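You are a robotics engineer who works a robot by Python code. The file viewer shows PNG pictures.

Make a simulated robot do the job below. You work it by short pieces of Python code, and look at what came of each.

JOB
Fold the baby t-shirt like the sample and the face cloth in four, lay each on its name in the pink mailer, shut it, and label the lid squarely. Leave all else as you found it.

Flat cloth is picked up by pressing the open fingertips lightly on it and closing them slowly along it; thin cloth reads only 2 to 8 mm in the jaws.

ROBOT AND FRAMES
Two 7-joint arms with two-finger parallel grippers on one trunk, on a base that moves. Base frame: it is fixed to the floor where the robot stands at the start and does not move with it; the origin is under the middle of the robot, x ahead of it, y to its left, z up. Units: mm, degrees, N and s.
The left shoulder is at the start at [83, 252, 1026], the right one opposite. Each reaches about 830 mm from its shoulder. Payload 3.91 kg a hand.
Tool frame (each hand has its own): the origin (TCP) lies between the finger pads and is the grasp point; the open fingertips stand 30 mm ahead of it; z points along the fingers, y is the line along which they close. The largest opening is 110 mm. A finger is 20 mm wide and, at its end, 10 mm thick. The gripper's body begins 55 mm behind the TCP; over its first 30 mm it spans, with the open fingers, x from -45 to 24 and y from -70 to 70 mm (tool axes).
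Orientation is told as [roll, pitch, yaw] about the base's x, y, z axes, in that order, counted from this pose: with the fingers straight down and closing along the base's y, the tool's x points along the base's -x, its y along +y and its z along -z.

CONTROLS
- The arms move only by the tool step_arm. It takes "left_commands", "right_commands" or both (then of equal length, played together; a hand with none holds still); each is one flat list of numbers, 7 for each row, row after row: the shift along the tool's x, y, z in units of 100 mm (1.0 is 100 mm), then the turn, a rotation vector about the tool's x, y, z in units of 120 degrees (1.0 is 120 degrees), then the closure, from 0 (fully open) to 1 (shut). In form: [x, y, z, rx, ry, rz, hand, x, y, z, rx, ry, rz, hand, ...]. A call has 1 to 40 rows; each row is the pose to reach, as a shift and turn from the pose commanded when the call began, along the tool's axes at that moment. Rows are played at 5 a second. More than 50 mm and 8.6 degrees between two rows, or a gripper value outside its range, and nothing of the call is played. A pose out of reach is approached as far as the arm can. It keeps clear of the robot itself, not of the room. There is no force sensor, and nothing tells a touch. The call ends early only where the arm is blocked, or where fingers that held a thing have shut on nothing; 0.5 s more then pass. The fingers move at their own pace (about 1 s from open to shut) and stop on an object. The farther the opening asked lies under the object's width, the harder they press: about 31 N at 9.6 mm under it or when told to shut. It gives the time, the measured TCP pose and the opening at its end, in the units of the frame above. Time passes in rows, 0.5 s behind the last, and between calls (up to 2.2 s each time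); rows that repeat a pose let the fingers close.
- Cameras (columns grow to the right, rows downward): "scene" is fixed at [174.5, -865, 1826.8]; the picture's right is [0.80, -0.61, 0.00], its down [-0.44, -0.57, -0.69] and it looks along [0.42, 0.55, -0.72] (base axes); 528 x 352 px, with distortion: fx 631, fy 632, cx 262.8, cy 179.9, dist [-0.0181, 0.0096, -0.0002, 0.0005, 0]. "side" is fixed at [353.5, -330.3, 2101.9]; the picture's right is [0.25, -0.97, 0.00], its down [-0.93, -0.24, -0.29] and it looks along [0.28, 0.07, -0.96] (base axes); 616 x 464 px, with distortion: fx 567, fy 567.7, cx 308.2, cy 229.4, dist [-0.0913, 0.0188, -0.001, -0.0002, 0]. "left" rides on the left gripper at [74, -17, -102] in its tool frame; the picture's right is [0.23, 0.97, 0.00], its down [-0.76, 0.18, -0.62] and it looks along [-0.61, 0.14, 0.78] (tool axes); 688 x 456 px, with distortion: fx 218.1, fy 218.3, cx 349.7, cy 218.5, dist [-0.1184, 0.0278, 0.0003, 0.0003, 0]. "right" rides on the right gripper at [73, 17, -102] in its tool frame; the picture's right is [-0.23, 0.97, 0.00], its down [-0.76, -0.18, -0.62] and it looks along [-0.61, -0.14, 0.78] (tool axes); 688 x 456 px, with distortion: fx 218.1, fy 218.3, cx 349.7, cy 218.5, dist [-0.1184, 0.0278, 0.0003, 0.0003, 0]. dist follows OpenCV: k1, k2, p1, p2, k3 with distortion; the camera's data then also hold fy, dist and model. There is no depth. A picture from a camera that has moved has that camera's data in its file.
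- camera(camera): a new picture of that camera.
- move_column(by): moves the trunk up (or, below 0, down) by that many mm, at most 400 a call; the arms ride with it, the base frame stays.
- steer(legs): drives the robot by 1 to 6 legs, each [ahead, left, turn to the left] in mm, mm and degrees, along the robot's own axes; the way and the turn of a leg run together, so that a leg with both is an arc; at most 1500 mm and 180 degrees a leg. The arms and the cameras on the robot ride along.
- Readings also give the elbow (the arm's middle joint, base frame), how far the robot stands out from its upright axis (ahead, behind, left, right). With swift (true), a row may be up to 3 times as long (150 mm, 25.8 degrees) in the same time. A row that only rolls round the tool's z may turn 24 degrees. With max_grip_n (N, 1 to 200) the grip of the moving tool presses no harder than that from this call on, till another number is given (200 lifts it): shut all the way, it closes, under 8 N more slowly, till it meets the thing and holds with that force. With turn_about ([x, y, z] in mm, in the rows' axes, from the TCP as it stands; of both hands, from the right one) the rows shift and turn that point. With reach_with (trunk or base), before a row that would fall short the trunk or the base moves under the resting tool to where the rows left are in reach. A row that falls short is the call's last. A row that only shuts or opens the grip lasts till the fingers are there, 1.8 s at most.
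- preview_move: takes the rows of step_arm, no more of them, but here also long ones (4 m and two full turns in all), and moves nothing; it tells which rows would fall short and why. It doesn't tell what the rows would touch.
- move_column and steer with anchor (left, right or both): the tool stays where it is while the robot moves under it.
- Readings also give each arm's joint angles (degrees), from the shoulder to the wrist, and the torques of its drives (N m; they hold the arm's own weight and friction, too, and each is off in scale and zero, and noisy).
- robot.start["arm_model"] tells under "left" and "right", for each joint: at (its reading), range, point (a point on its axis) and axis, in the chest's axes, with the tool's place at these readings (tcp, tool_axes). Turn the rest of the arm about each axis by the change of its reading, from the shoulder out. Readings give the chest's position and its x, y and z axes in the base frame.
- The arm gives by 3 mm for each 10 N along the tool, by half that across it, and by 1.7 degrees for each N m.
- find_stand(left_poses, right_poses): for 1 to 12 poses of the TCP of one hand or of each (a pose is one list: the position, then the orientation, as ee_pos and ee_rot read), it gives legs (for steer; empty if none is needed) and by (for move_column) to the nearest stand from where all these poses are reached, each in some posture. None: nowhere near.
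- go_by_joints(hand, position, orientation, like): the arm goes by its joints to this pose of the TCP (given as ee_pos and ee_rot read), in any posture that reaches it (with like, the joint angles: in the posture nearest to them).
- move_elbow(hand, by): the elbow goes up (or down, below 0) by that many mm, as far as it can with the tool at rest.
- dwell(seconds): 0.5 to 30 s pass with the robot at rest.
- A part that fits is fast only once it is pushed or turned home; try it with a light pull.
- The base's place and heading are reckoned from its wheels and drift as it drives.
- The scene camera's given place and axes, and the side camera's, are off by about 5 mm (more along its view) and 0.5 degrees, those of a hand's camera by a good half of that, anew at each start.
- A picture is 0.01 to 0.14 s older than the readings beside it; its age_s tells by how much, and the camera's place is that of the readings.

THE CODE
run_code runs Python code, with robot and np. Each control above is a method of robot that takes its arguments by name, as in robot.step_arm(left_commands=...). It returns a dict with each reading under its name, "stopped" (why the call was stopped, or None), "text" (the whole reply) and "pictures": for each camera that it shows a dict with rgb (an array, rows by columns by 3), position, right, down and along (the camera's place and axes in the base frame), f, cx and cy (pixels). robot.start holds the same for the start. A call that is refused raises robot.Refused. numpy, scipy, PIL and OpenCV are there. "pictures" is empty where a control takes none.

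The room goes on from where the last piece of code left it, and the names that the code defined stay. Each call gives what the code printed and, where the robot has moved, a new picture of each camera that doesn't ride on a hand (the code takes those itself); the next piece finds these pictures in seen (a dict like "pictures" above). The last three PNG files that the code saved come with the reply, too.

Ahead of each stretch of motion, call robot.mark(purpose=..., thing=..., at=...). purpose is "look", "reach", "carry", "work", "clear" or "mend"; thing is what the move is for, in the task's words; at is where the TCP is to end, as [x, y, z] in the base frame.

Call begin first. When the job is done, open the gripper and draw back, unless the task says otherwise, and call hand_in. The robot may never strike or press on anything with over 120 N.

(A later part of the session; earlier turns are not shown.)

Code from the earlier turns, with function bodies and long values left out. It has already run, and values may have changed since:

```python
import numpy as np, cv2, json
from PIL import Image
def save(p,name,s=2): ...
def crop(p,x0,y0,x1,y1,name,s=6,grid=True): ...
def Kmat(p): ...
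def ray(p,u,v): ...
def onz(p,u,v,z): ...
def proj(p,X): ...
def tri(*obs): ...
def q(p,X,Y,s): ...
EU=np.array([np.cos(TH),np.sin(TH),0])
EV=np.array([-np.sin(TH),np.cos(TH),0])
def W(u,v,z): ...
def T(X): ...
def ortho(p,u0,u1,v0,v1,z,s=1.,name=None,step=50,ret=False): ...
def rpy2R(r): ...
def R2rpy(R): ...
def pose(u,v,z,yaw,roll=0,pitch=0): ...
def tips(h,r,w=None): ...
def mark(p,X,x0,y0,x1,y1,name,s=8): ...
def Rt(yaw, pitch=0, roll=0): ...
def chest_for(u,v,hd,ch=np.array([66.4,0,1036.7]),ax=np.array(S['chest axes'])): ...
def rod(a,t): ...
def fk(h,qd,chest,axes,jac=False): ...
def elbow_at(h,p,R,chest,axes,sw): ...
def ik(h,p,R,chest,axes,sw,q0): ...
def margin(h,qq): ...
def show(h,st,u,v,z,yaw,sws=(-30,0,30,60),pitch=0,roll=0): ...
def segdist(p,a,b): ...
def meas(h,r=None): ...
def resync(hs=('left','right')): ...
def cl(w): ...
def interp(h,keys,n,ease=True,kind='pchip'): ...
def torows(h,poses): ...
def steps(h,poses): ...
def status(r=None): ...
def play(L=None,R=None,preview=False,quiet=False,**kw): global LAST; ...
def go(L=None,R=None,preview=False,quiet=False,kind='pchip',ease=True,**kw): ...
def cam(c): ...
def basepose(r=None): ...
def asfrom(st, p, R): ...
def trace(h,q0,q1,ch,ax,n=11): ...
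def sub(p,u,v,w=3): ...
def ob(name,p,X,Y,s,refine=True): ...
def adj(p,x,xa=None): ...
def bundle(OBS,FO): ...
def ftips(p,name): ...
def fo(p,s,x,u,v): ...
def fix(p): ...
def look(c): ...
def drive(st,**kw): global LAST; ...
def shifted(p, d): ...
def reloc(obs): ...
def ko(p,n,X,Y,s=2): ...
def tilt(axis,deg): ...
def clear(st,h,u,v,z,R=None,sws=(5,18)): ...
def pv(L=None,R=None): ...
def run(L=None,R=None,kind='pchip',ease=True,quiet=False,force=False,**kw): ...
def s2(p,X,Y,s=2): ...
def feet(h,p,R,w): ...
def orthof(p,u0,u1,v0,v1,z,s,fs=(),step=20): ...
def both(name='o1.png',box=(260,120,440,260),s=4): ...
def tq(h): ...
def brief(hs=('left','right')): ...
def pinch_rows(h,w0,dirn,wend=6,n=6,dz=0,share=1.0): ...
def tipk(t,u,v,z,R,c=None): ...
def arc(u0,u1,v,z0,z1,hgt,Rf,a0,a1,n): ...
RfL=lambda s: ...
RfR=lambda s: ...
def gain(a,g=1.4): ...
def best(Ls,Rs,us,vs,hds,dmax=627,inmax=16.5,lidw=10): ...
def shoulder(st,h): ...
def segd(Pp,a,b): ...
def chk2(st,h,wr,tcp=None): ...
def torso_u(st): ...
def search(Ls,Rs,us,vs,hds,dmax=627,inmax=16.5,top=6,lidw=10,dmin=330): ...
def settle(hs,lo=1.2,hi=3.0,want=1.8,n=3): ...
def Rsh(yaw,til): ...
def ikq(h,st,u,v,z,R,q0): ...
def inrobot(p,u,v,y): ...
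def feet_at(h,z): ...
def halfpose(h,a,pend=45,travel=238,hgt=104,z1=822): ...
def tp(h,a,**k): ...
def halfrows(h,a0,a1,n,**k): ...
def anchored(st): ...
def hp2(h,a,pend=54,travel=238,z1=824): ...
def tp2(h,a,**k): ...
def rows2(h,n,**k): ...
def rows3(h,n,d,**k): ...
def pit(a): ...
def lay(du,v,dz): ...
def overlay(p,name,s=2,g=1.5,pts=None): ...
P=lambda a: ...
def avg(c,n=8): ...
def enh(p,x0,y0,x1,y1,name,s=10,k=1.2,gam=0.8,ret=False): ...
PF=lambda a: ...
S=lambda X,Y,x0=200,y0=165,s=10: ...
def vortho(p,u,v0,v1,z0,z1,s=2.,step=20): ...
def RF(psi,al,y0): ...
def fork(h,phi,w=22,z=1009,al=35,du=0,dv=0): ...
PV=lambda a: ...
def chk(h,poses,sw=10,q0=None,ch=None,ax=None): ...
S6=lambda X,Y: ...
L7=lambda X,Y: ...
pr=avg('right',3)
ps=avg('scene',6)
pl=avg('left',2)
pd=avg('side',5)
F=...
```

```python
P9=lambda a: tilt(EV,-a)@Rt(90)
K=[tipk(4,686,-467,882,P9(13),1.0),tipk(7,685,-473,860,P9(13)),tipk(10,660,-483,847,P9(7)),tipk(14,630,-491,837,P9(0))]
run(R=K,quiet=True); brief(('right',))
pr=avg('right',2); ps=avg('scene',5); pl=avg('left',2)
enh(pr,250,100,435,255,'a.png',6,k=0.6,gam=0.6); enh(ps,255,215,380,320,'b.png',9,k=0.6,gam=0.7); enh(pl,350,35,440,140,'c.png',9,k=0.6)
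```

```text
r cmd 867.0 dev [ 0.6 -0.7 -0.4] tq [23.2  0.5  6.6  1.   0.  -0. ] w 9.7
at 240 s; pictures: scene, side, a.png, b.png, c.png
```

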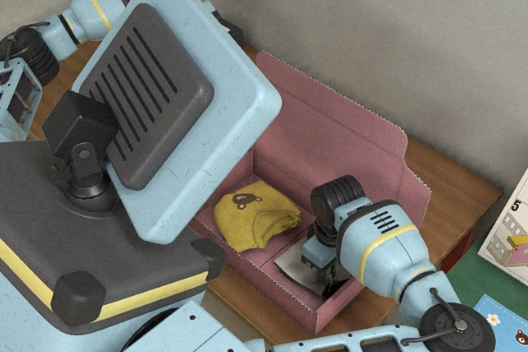

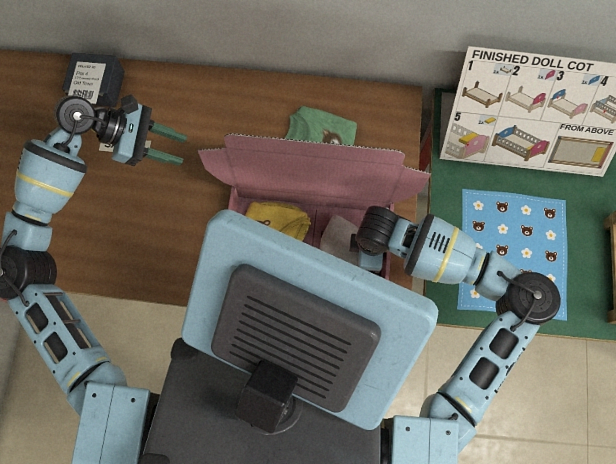

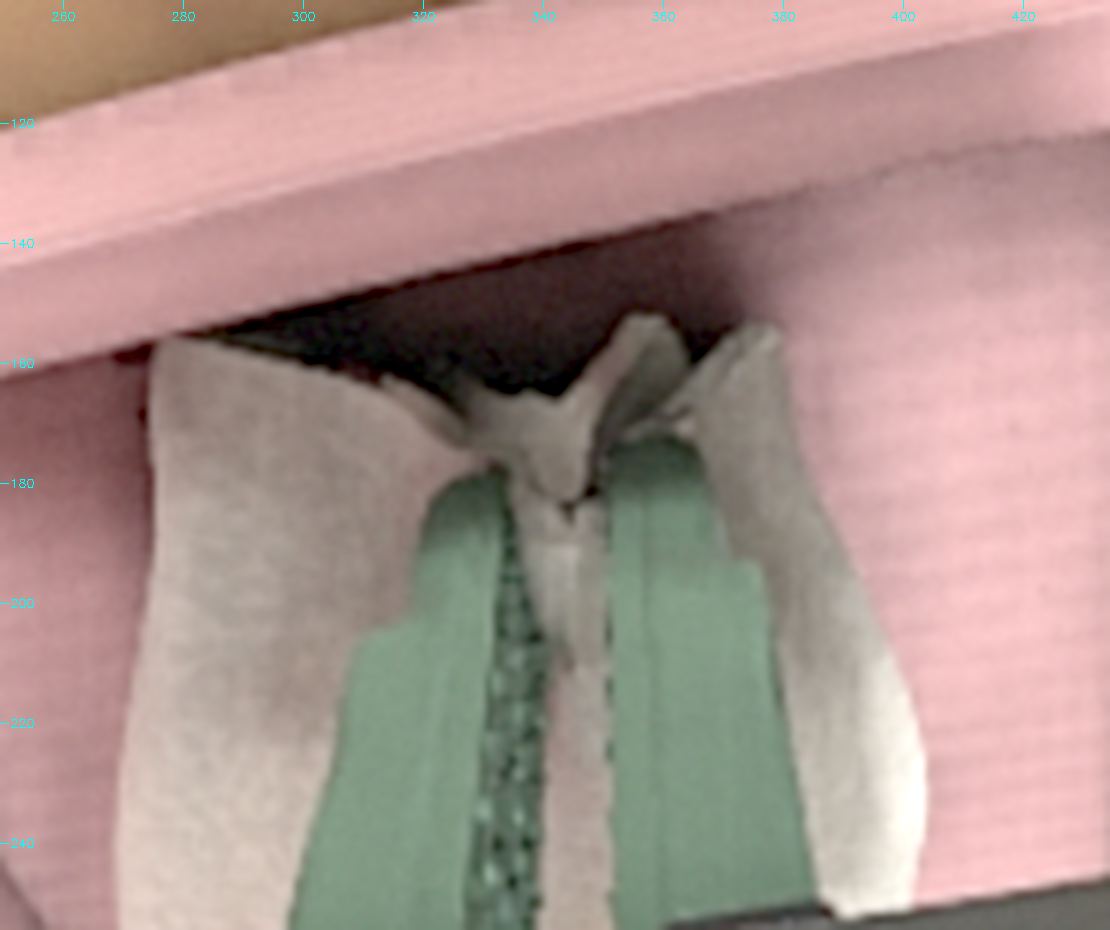

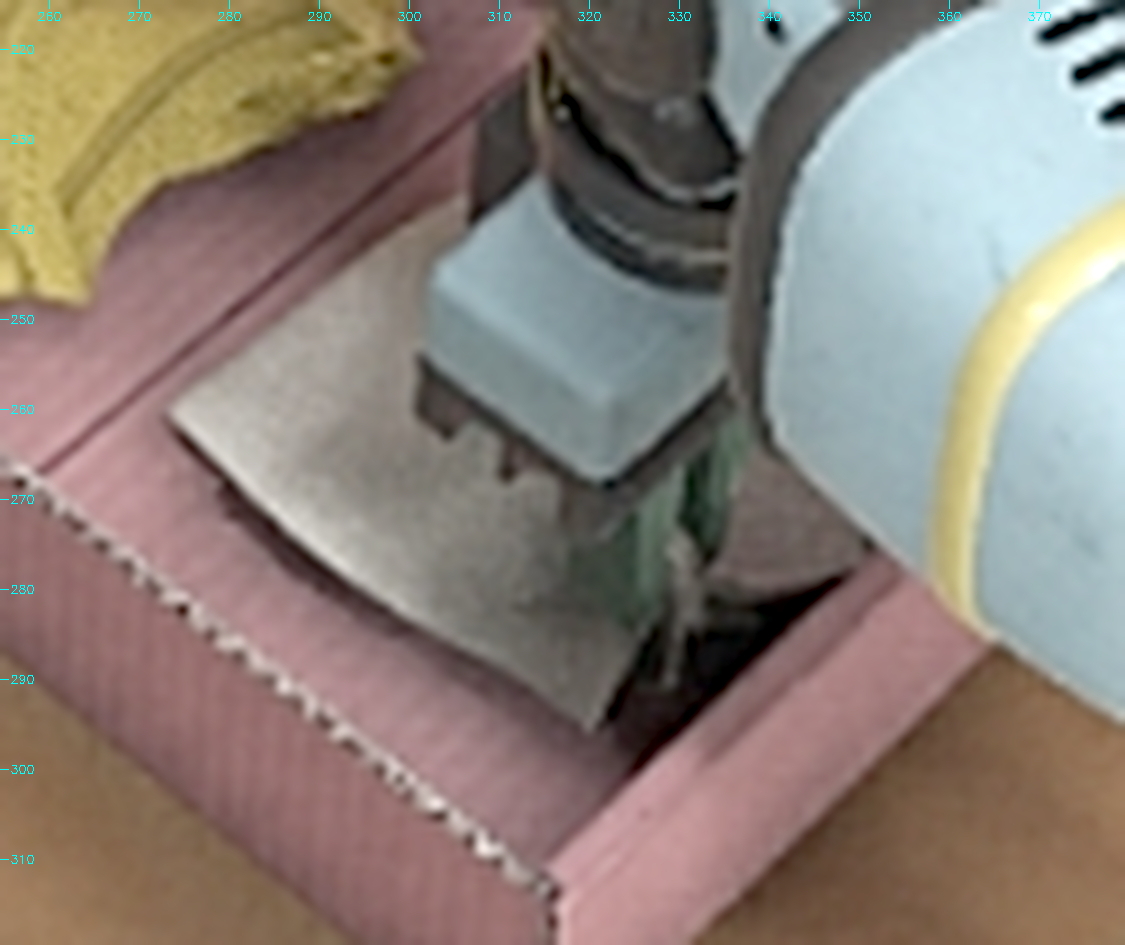

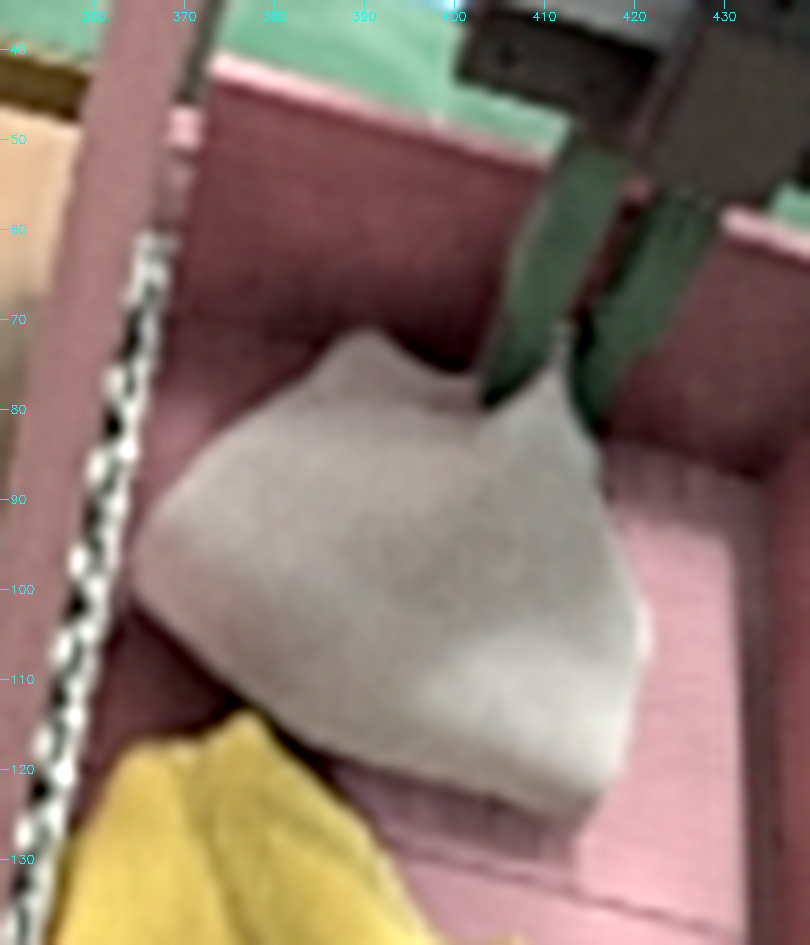

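```python
pr=avg('right',10); ps=avg('scene',14); pd=avg('side',5)
def dark(p,x0,y0,x1,y1,name,s,top=70,gam=0.7):
    a=cv2.resize(p['rgbf'][y0:y1,x0:x1],None,fx=s,fy=s,interpolation=cv2.INTER_CUBIC); a=(np.clip(a/top,0,1)**gam*255).astype(np.uint8).copy()
    for x in range((x0//10+1)*10,x1,10): cv2.putText(a,str(x),(int((x-x0+.5)*s)-12,12),0,0.4,(0,255,255),1)
    for y in range((y0//10+1)*10,y1,10): cv2.putText(a,str(y),(2,int((y-y0+.5)*s)+4),0,0.4,(0,255,255),1)
    Image.fromarray(a).save(name)
dark(pr,262,130,400,200,'a.png',9,100); dark(ps,275,255,362,305,'b.png',14,110); enh(pd,305,200,395,280,'c.png',11,k=0.6)
```

```text
at 240 s; pictures: a.png, b.png, c.png
```

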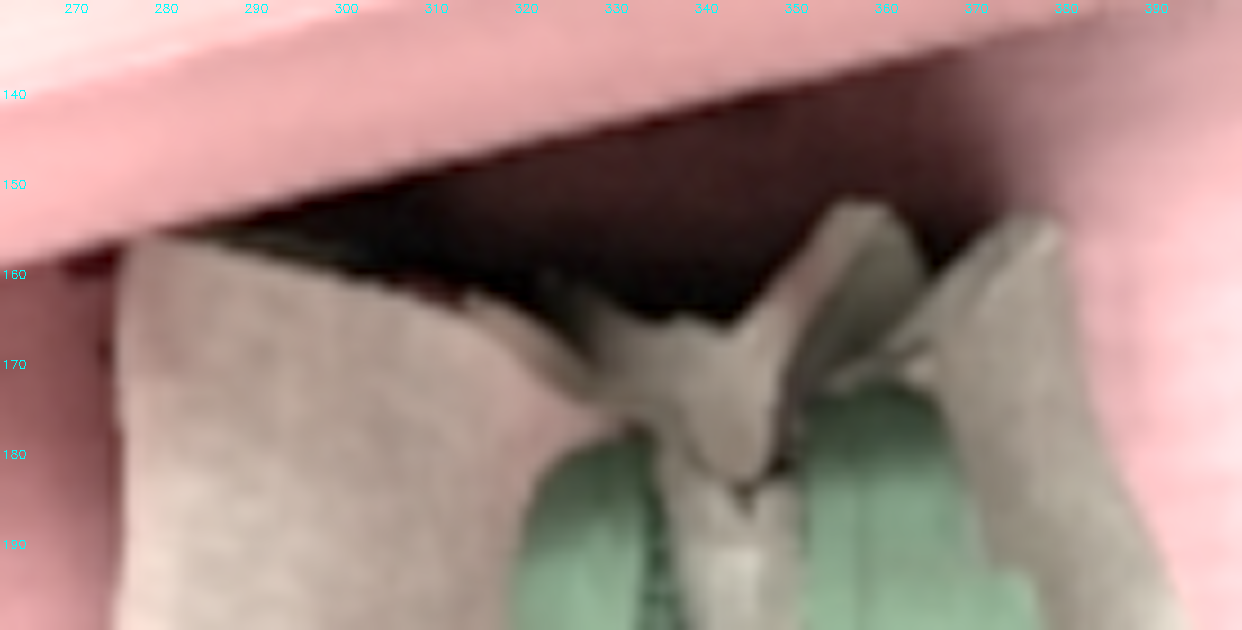

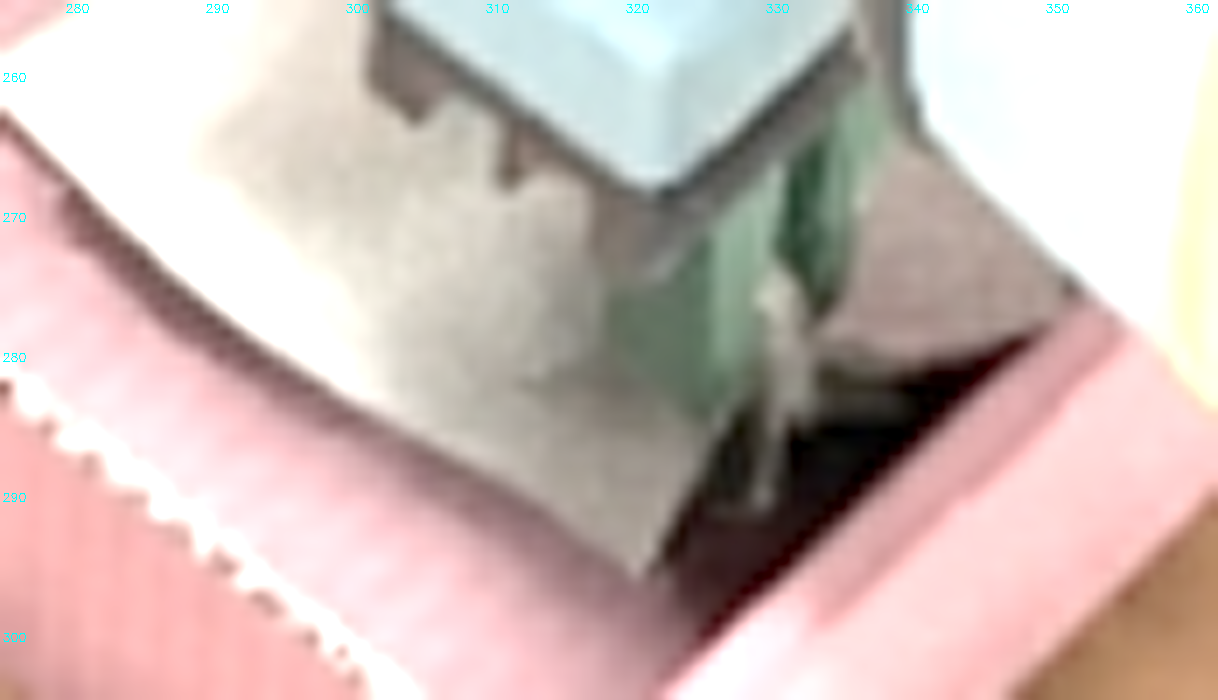

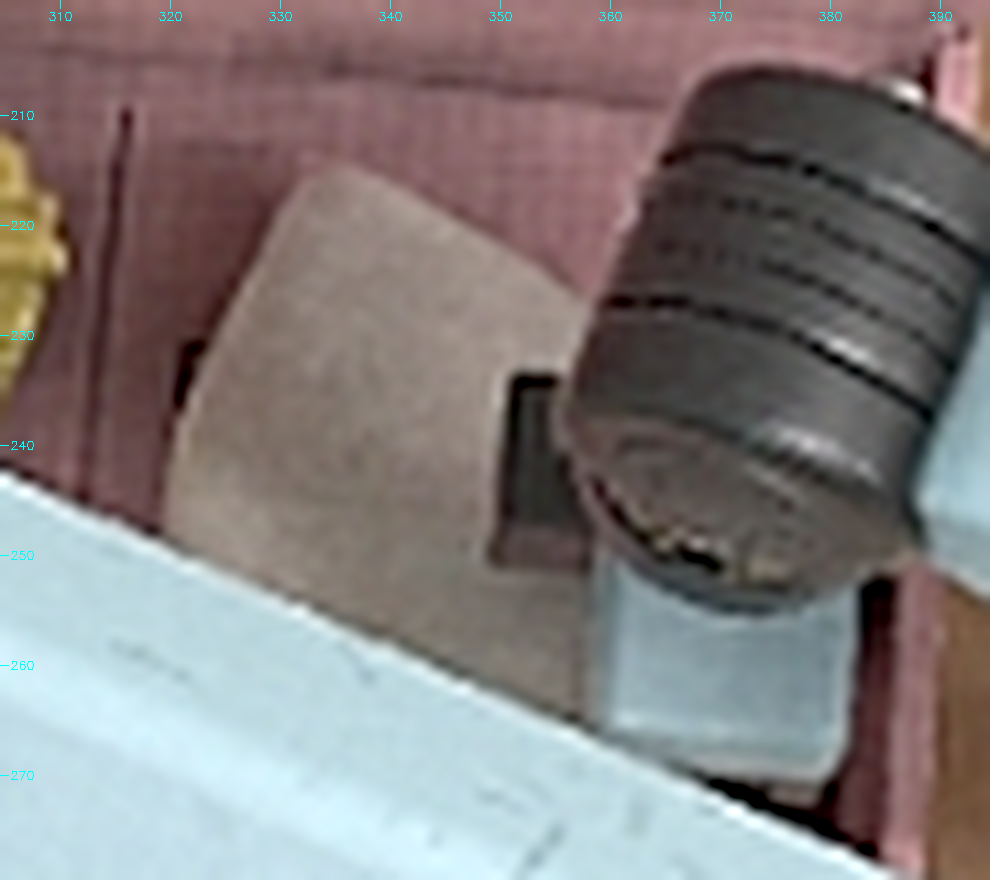

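```python
run(R=[tipk(3,642,-491,836,Rt(90),1.0),tipk(4,642,-491,836,Rt(90),cl(14.5)),tipk(6,642,-491,836,Rt(90),cl(14.5))],quiet=True); brief(('right',))
pr=avg('right',4); ps=avg('scene',8); pl=avg('left',2)
enh(pr,250,100,435,255,'a.png',6,k=0.6,gam=0.5); enh(ps,255,215,380,320,'b.png',9,k=0.6,gam=0.6); enh(pl,350,35,440,140,'c.png',9,k=0.6)
```

```text
r cmd 866.0 dev [ 0.4 -0.7 -0.6] tq [24.4  0.8  7.   0.9  0.   0. ] w 15.4
at 241 s; pictures: scene, side, a.png, b.png, c.png
```

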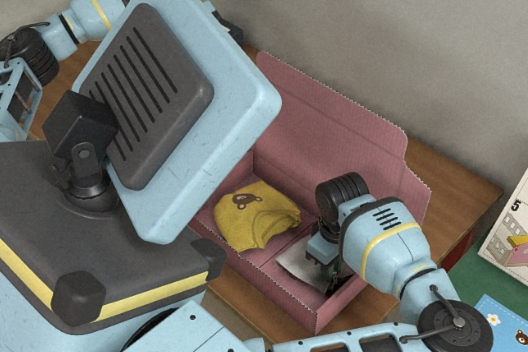

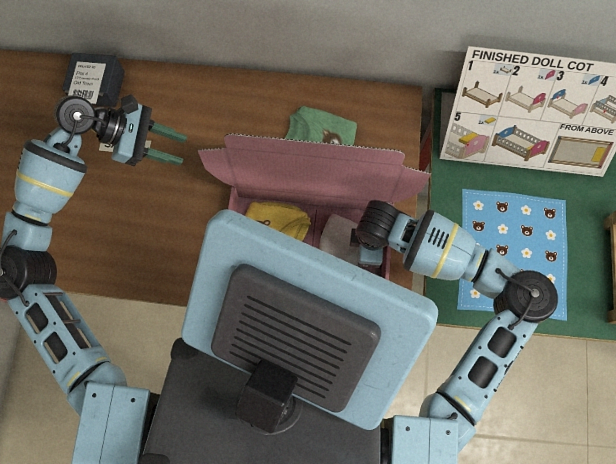

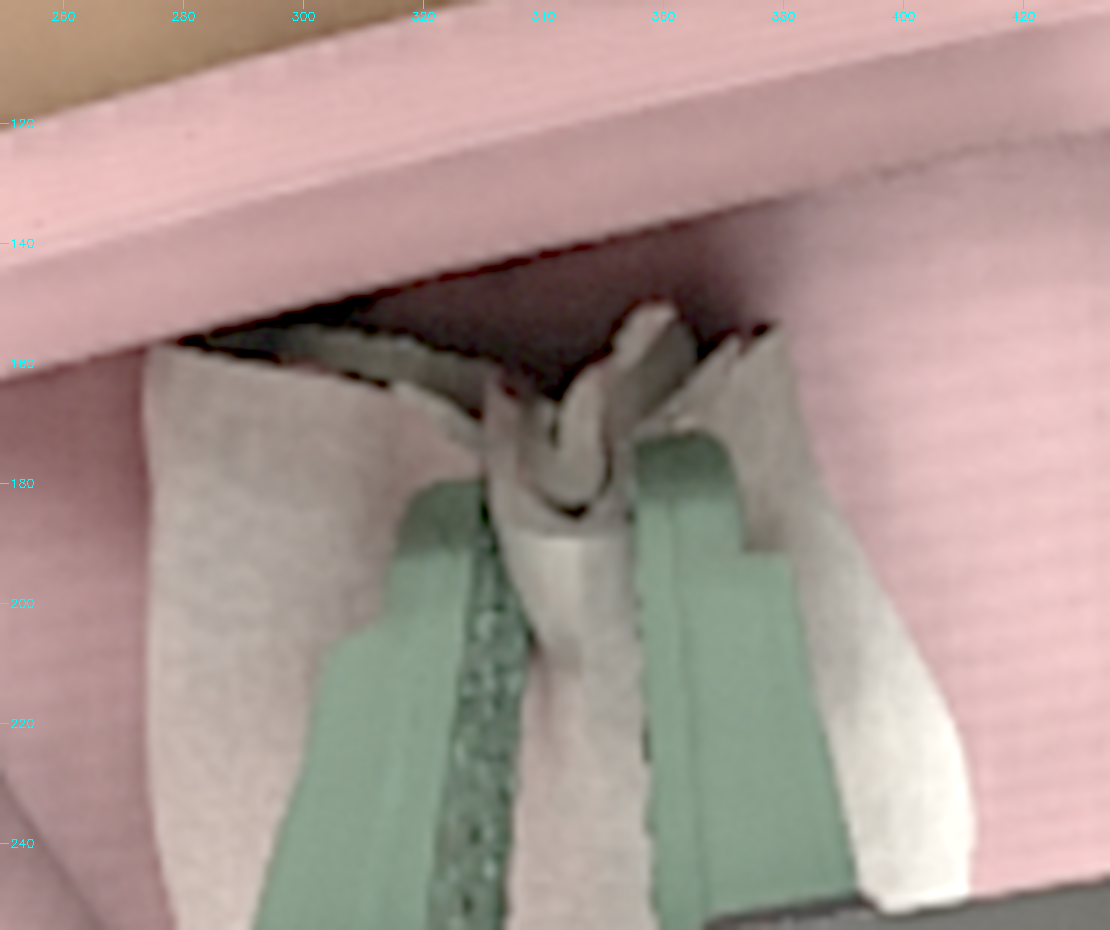

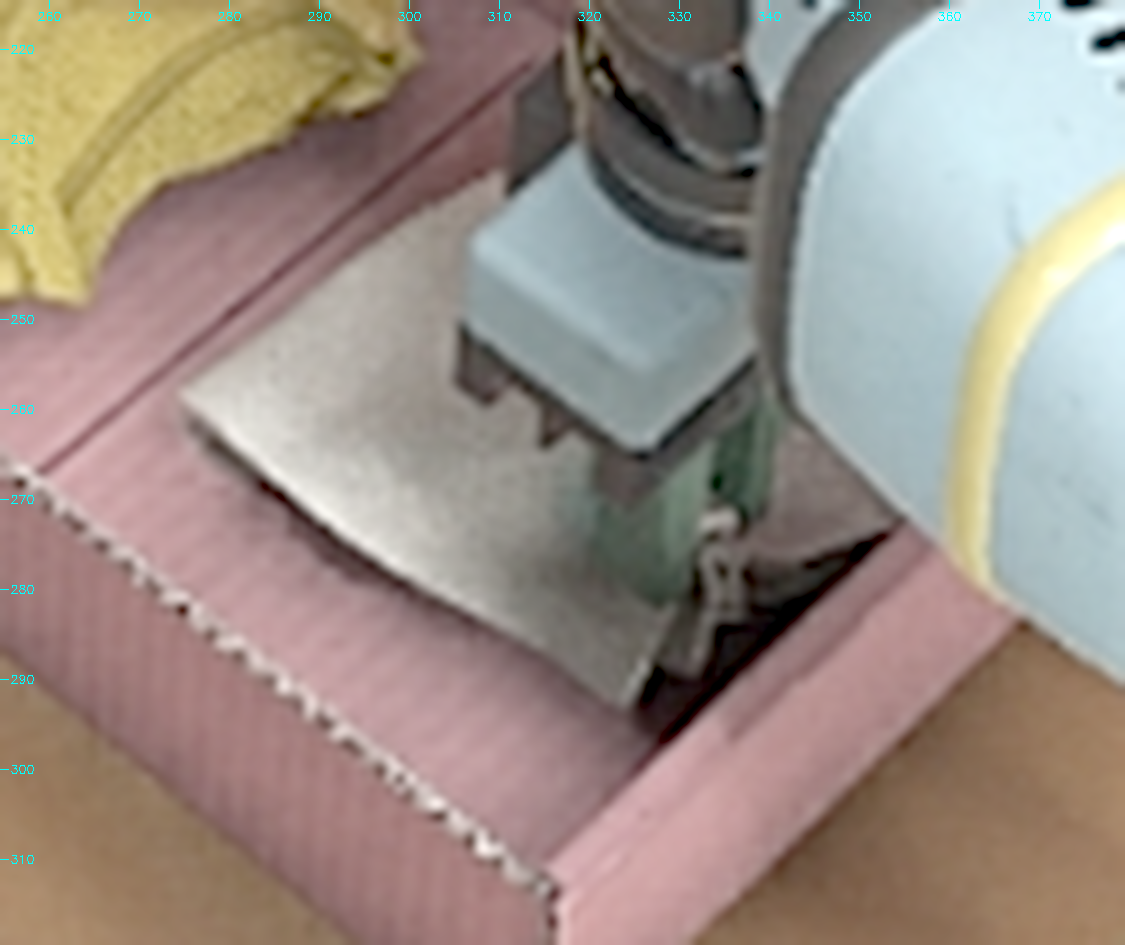

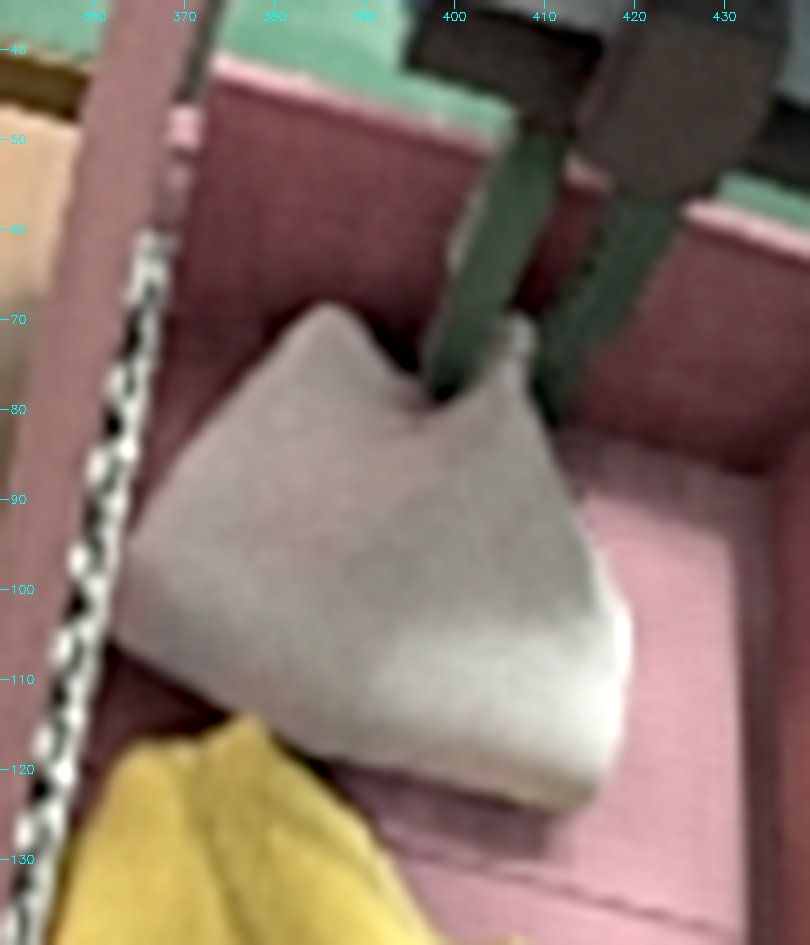

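```python
run(R=[tipk(6,654,-470,834,Rt(90),cl(14.5))],quiet=True); brief(('right',))
pr=avg('right',4); ps=avg('scene',8); pl=avg('left',2)
enh(pr,250,100,435,255,'a.png',6,k=0.6,gam=0.5); enh(ps,255,215,380,320,'b.png',9,k=0.6,gam=0.6); enh(pl,350,35,440,140,'c.png',9,k=0.6)
```

```text
r cmd 864.0 dev [ 0.1 -0.4 -0.4] tq [25.2  0.3  7.2  0.7  0.1 -0.1] w 15.4
at 243 s; pictures: scene, side, a.png, b.png, c.png
```

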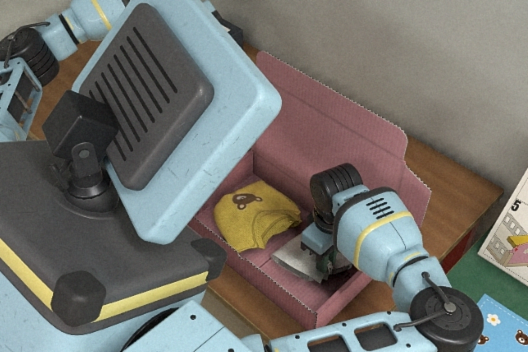

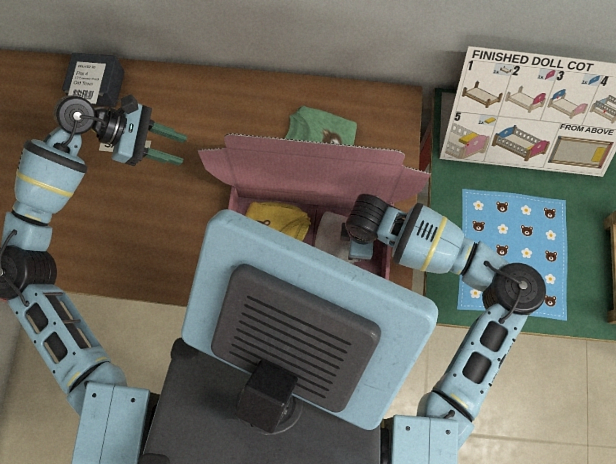

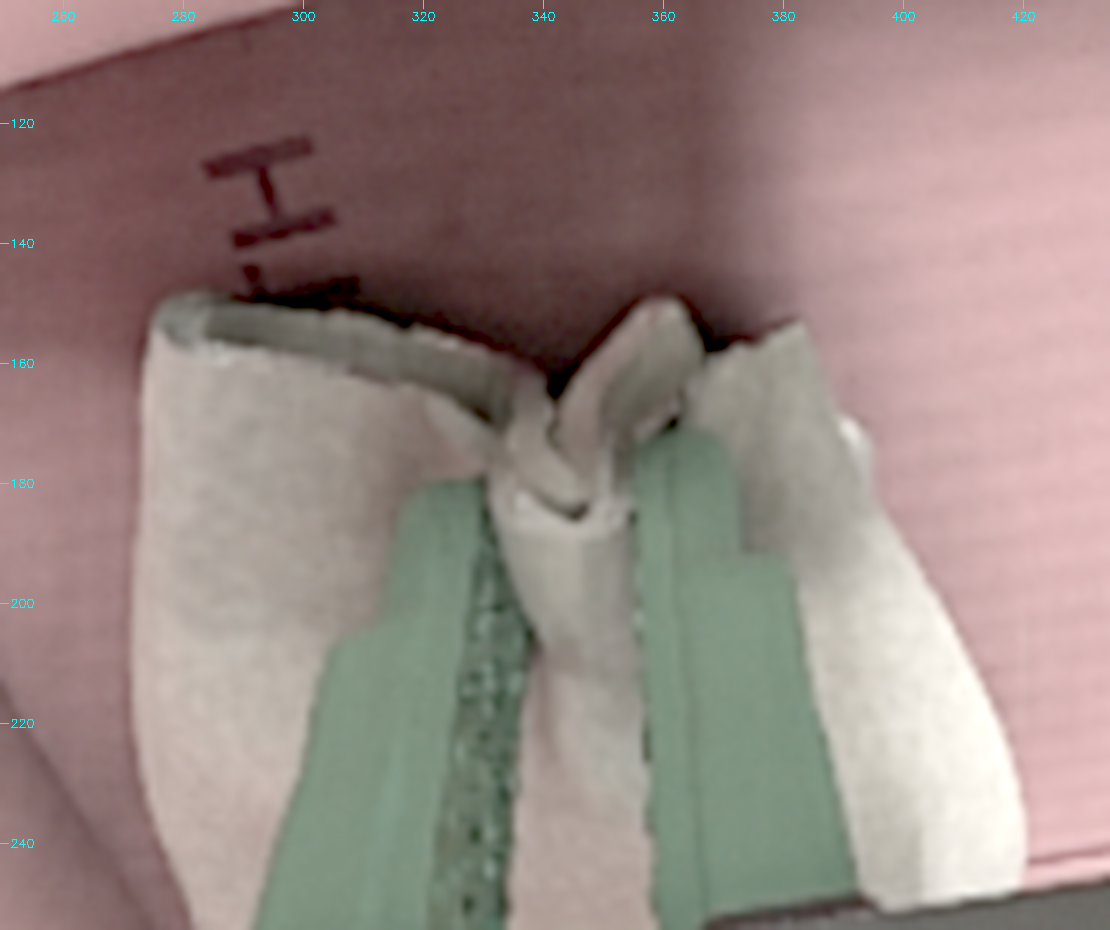

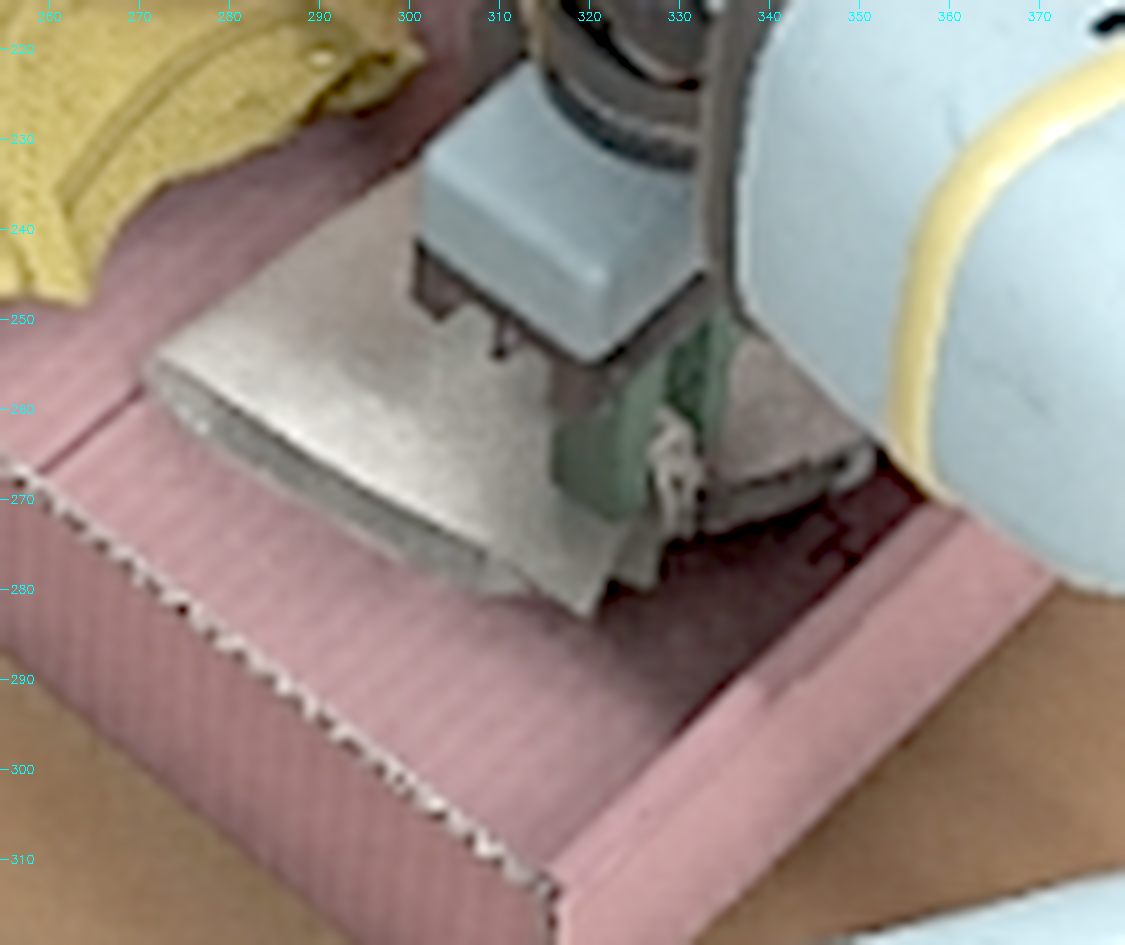

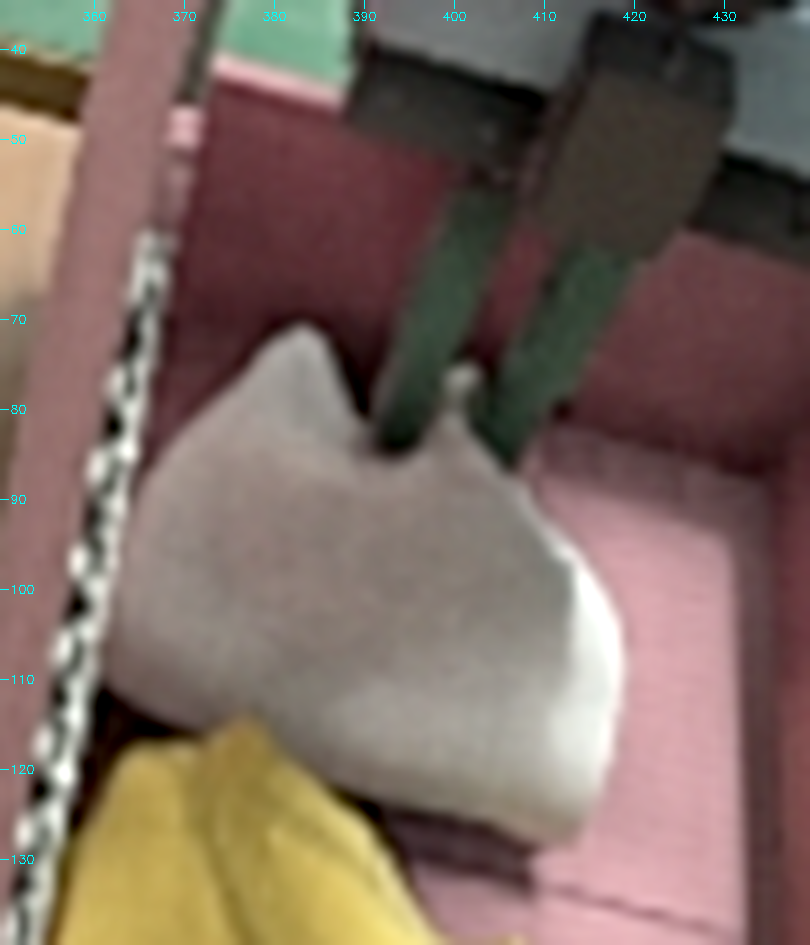

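```python
F={'topnear':[(pr,383.5,153),(ps,319.5,283)],'layer2near':[(pr,360,149),(ps,327,279.5)],'botnear':[(pr,392,169),(ps,312,281)],'closedloop':[(pr,278,152),(ps,351,265),(pl,383,71)],'foldnear':[(ps,271,255),(pl,411,128)]}
for n,o in F.items():
    X,e=tri(*o); print(n,T(X),e)
print([T(onz(pr,392,169,z)) for z in (804,812,820)],[T(onz(ps,312,281,z)) for z in (804,812,820)])
enh(ps,285,255,360,295,'a.png',16,k=0.7,gam=0.55); enh(pr,345,135,420,215,'b.png',12,k=0.7,gam=0.7)
```

```text
topnear [ 623.7 -485.2  821.1] [0.3, 0.3]
layer2near [ 638.8 -491.5  822.7] [0.3, 0.3]
botnear [ 619.  -470.4  818.1] [0.4, 0.4]
closedloop [ 690.9 -506.7  832.9] [1.9, 0.2, 1.6]
foldnear [ 611.5 -372.7  817.5] [2.1, 2.1]
[array([ 617.6, -462.6,  804. ]), array([ 618.4, -466.8,  812. ]), array([ 619.2, -471. ,  820. ])] [array([ 626.9, -465.2,  804. ]), array([ 622.3, -468.5,  812. ]), array([ 617.7, -471.7,  820. ])]
at 243 s; pictures: a.png, b.png
```

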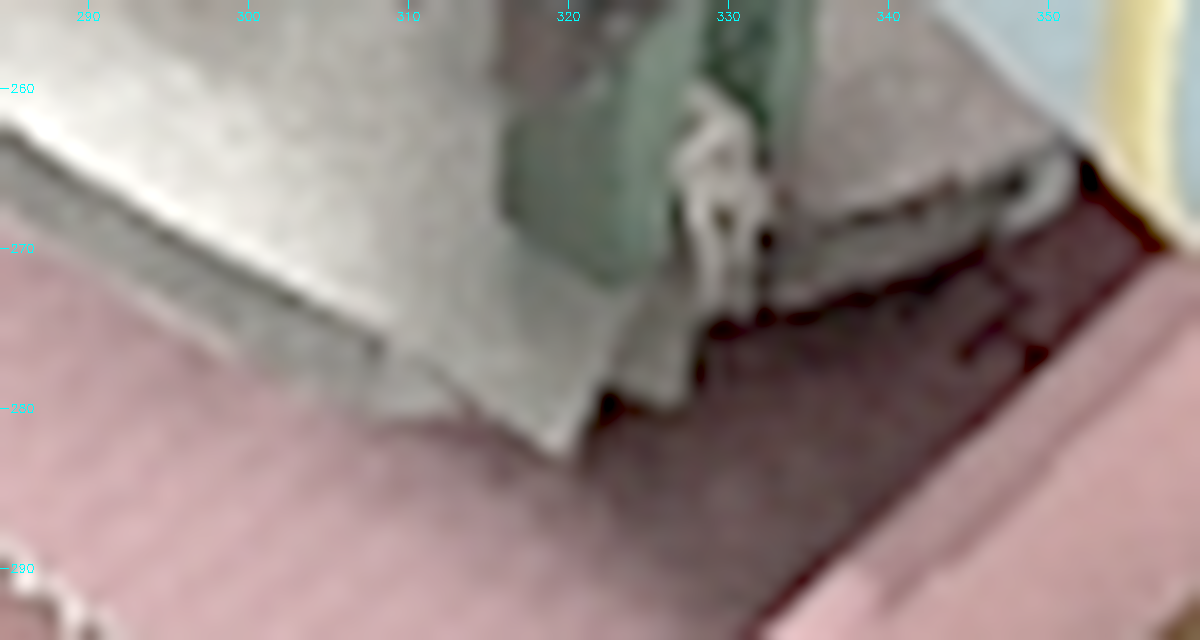

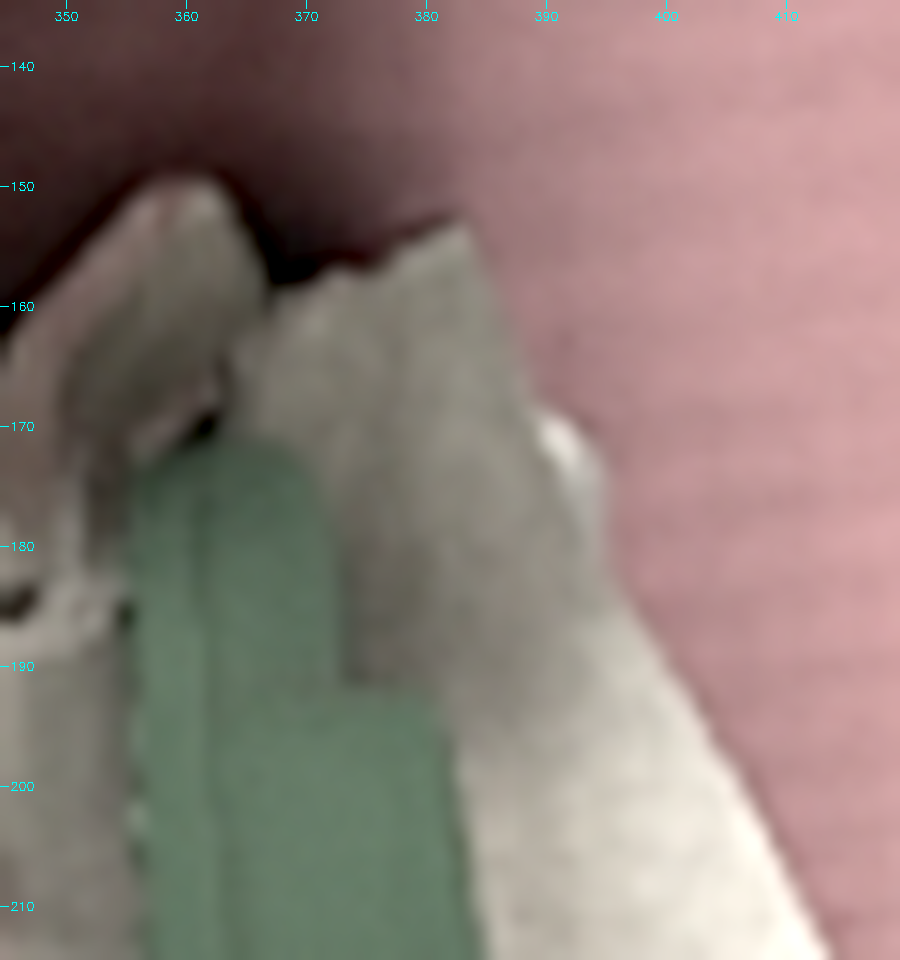

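```python
K=[tipk(2,656,-464,828,Rt(90),cl(14.5)),tipk(4,656,-464,816,Rt(90),cl(22)),tipk(6,657,-464,814,Rt(90),cl(36)),tipk(8,657,-464,814,Rt(90),cl(52)),tipk(9,657,-464,814,Rt(90),cl(52))]
run(R=K,quiet=True); brief(('right',))
pr=avg('right',3); ps=avg('scene',6); pl=avg('left',2)
enh(pr,240,100,445,255,'a.png',6,k=0.6,gam=0.6); enh(ps,255,215,380,320,'b.png',9,k=0.6,gam=0.6); enh(pl,350,35,440,140,'c.png',9,k=0.6)
```

```text
r cmd 844.0 dev [ 0.1 -0.3  1. ] tq [23.   1.4  6.   0.6 -0.2  0. ] w 51.3
at 245 s; pictures: scene, side, a.png, b.png, c.png
```

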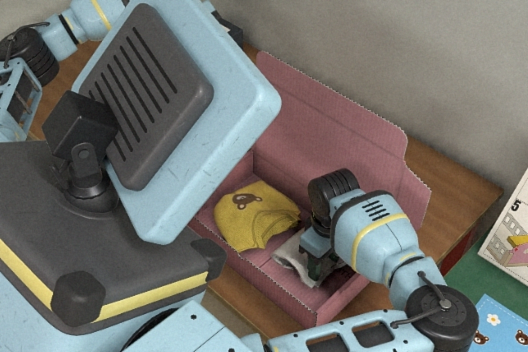

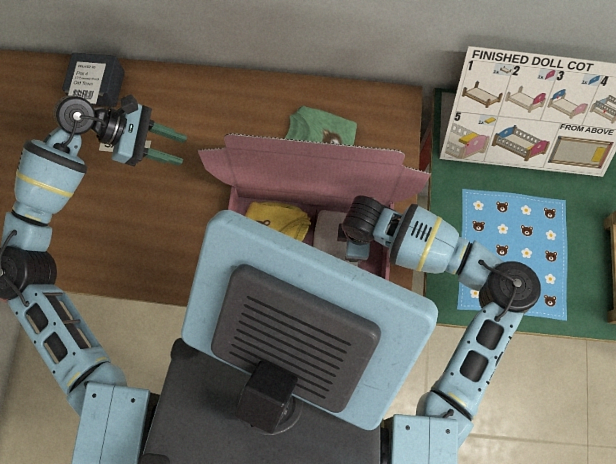

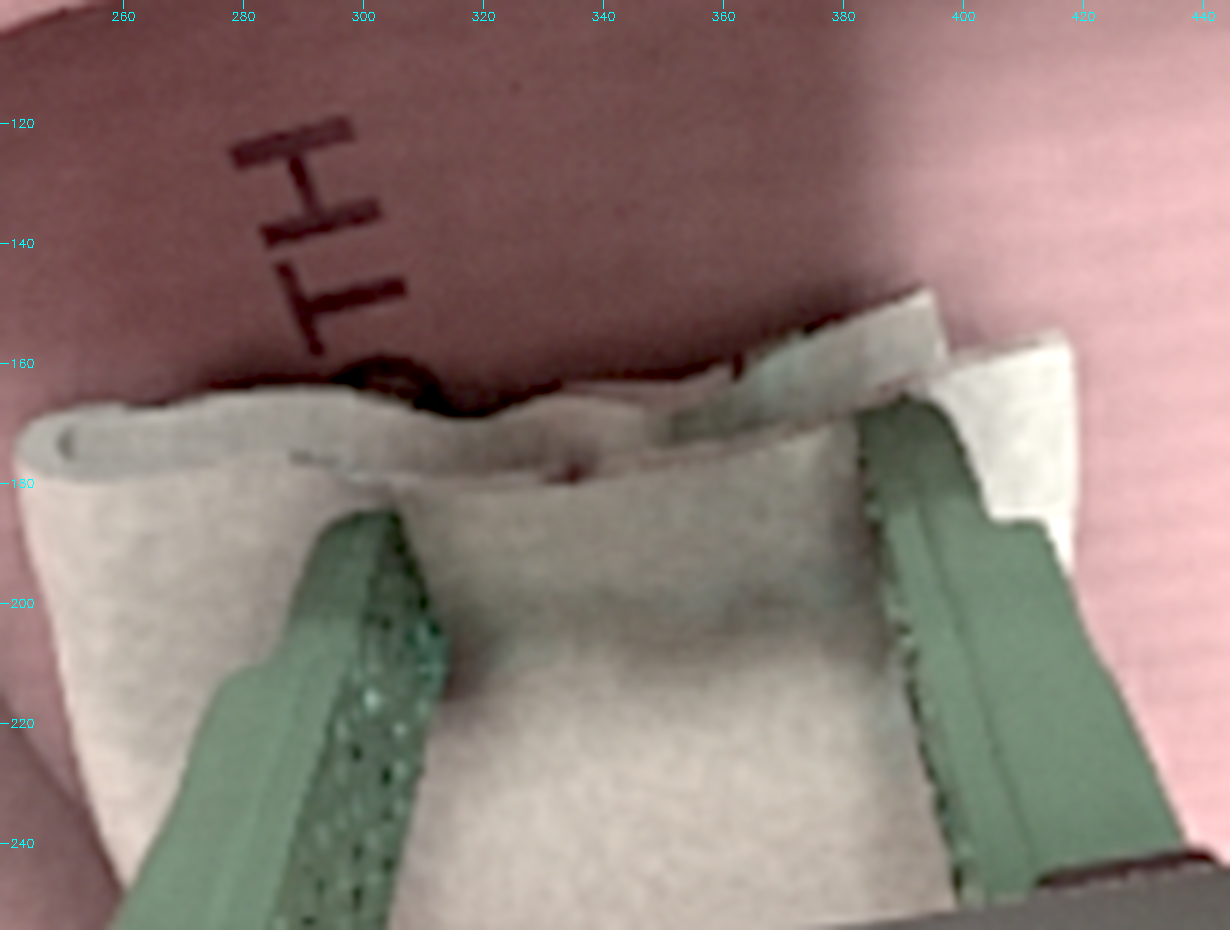

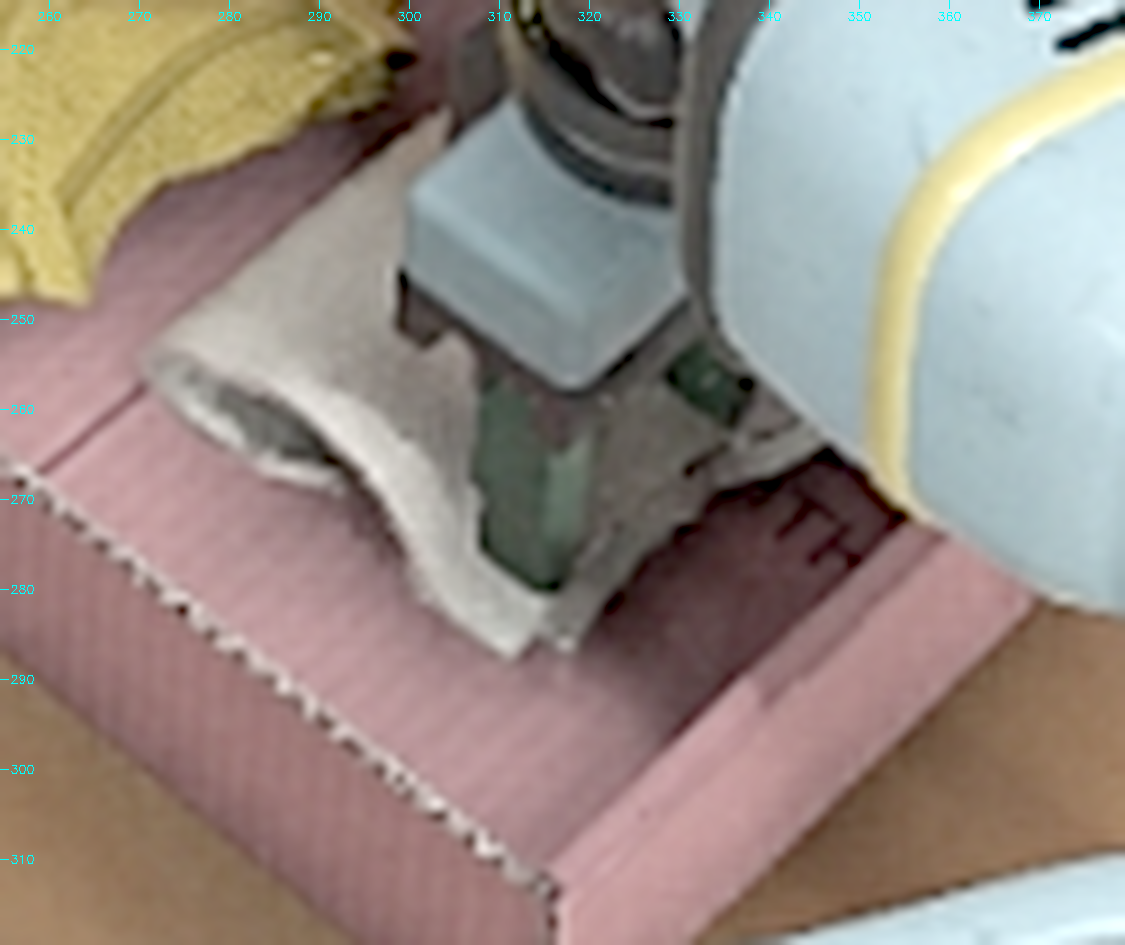

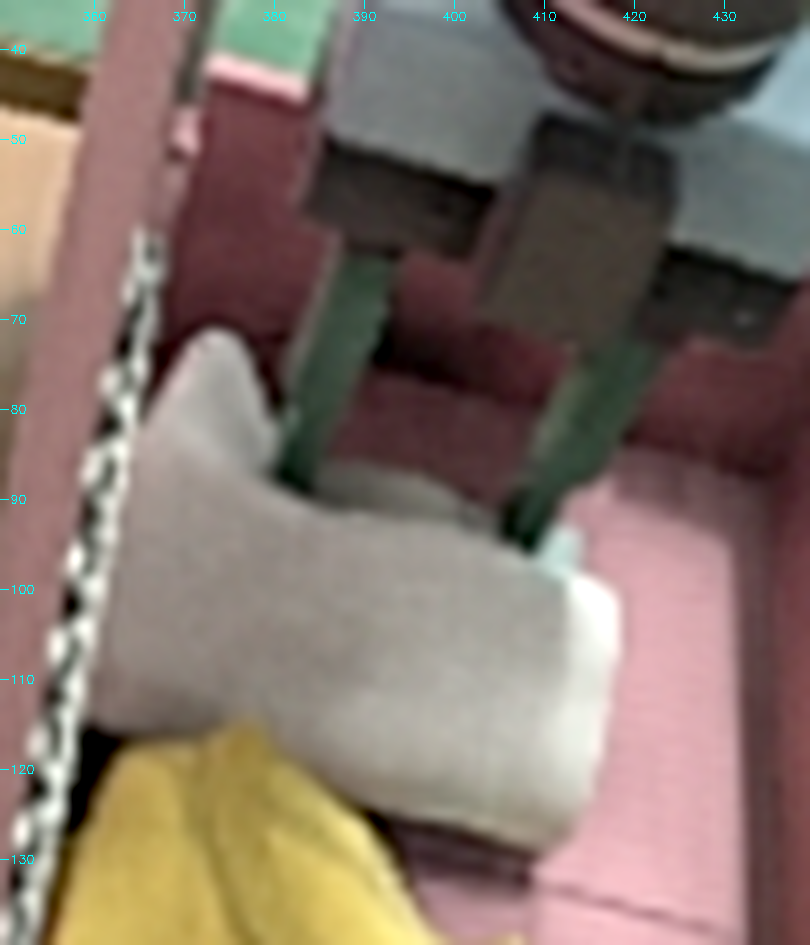

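```python
K=[tipk(6,657,-490,814,Rt(90),cl(52)),tipk(7,657,-490,816,Rt(90)),tipk(10,657,-492,865,Rt(90)),tipk(14,660,-520,925,tilt(EU,8)@Rt(90),cl(44))]
run(R=K,quiet=True); brief(('right',))
pr=avg('right',3); ps=avg('scene',6); pl=avg('left',2)
enh(pr,240,100,445,255,'a.png',6,k=0.6,gam=0.6); enh(ps,255,215,380,320,'b.png',9,k=0.6,gam=0.6); enh(pl,350,35,440,140,'c.png',9,k=0.6)
```

```text
r cmd 954.7 dev [-0.2 -0.9  0. ] tq [22.8  0.1  7.4 -0.1  0.1  0.1] w 44.3
at 248 s; pictures: scene, side, a.png, b.png, c.png
```

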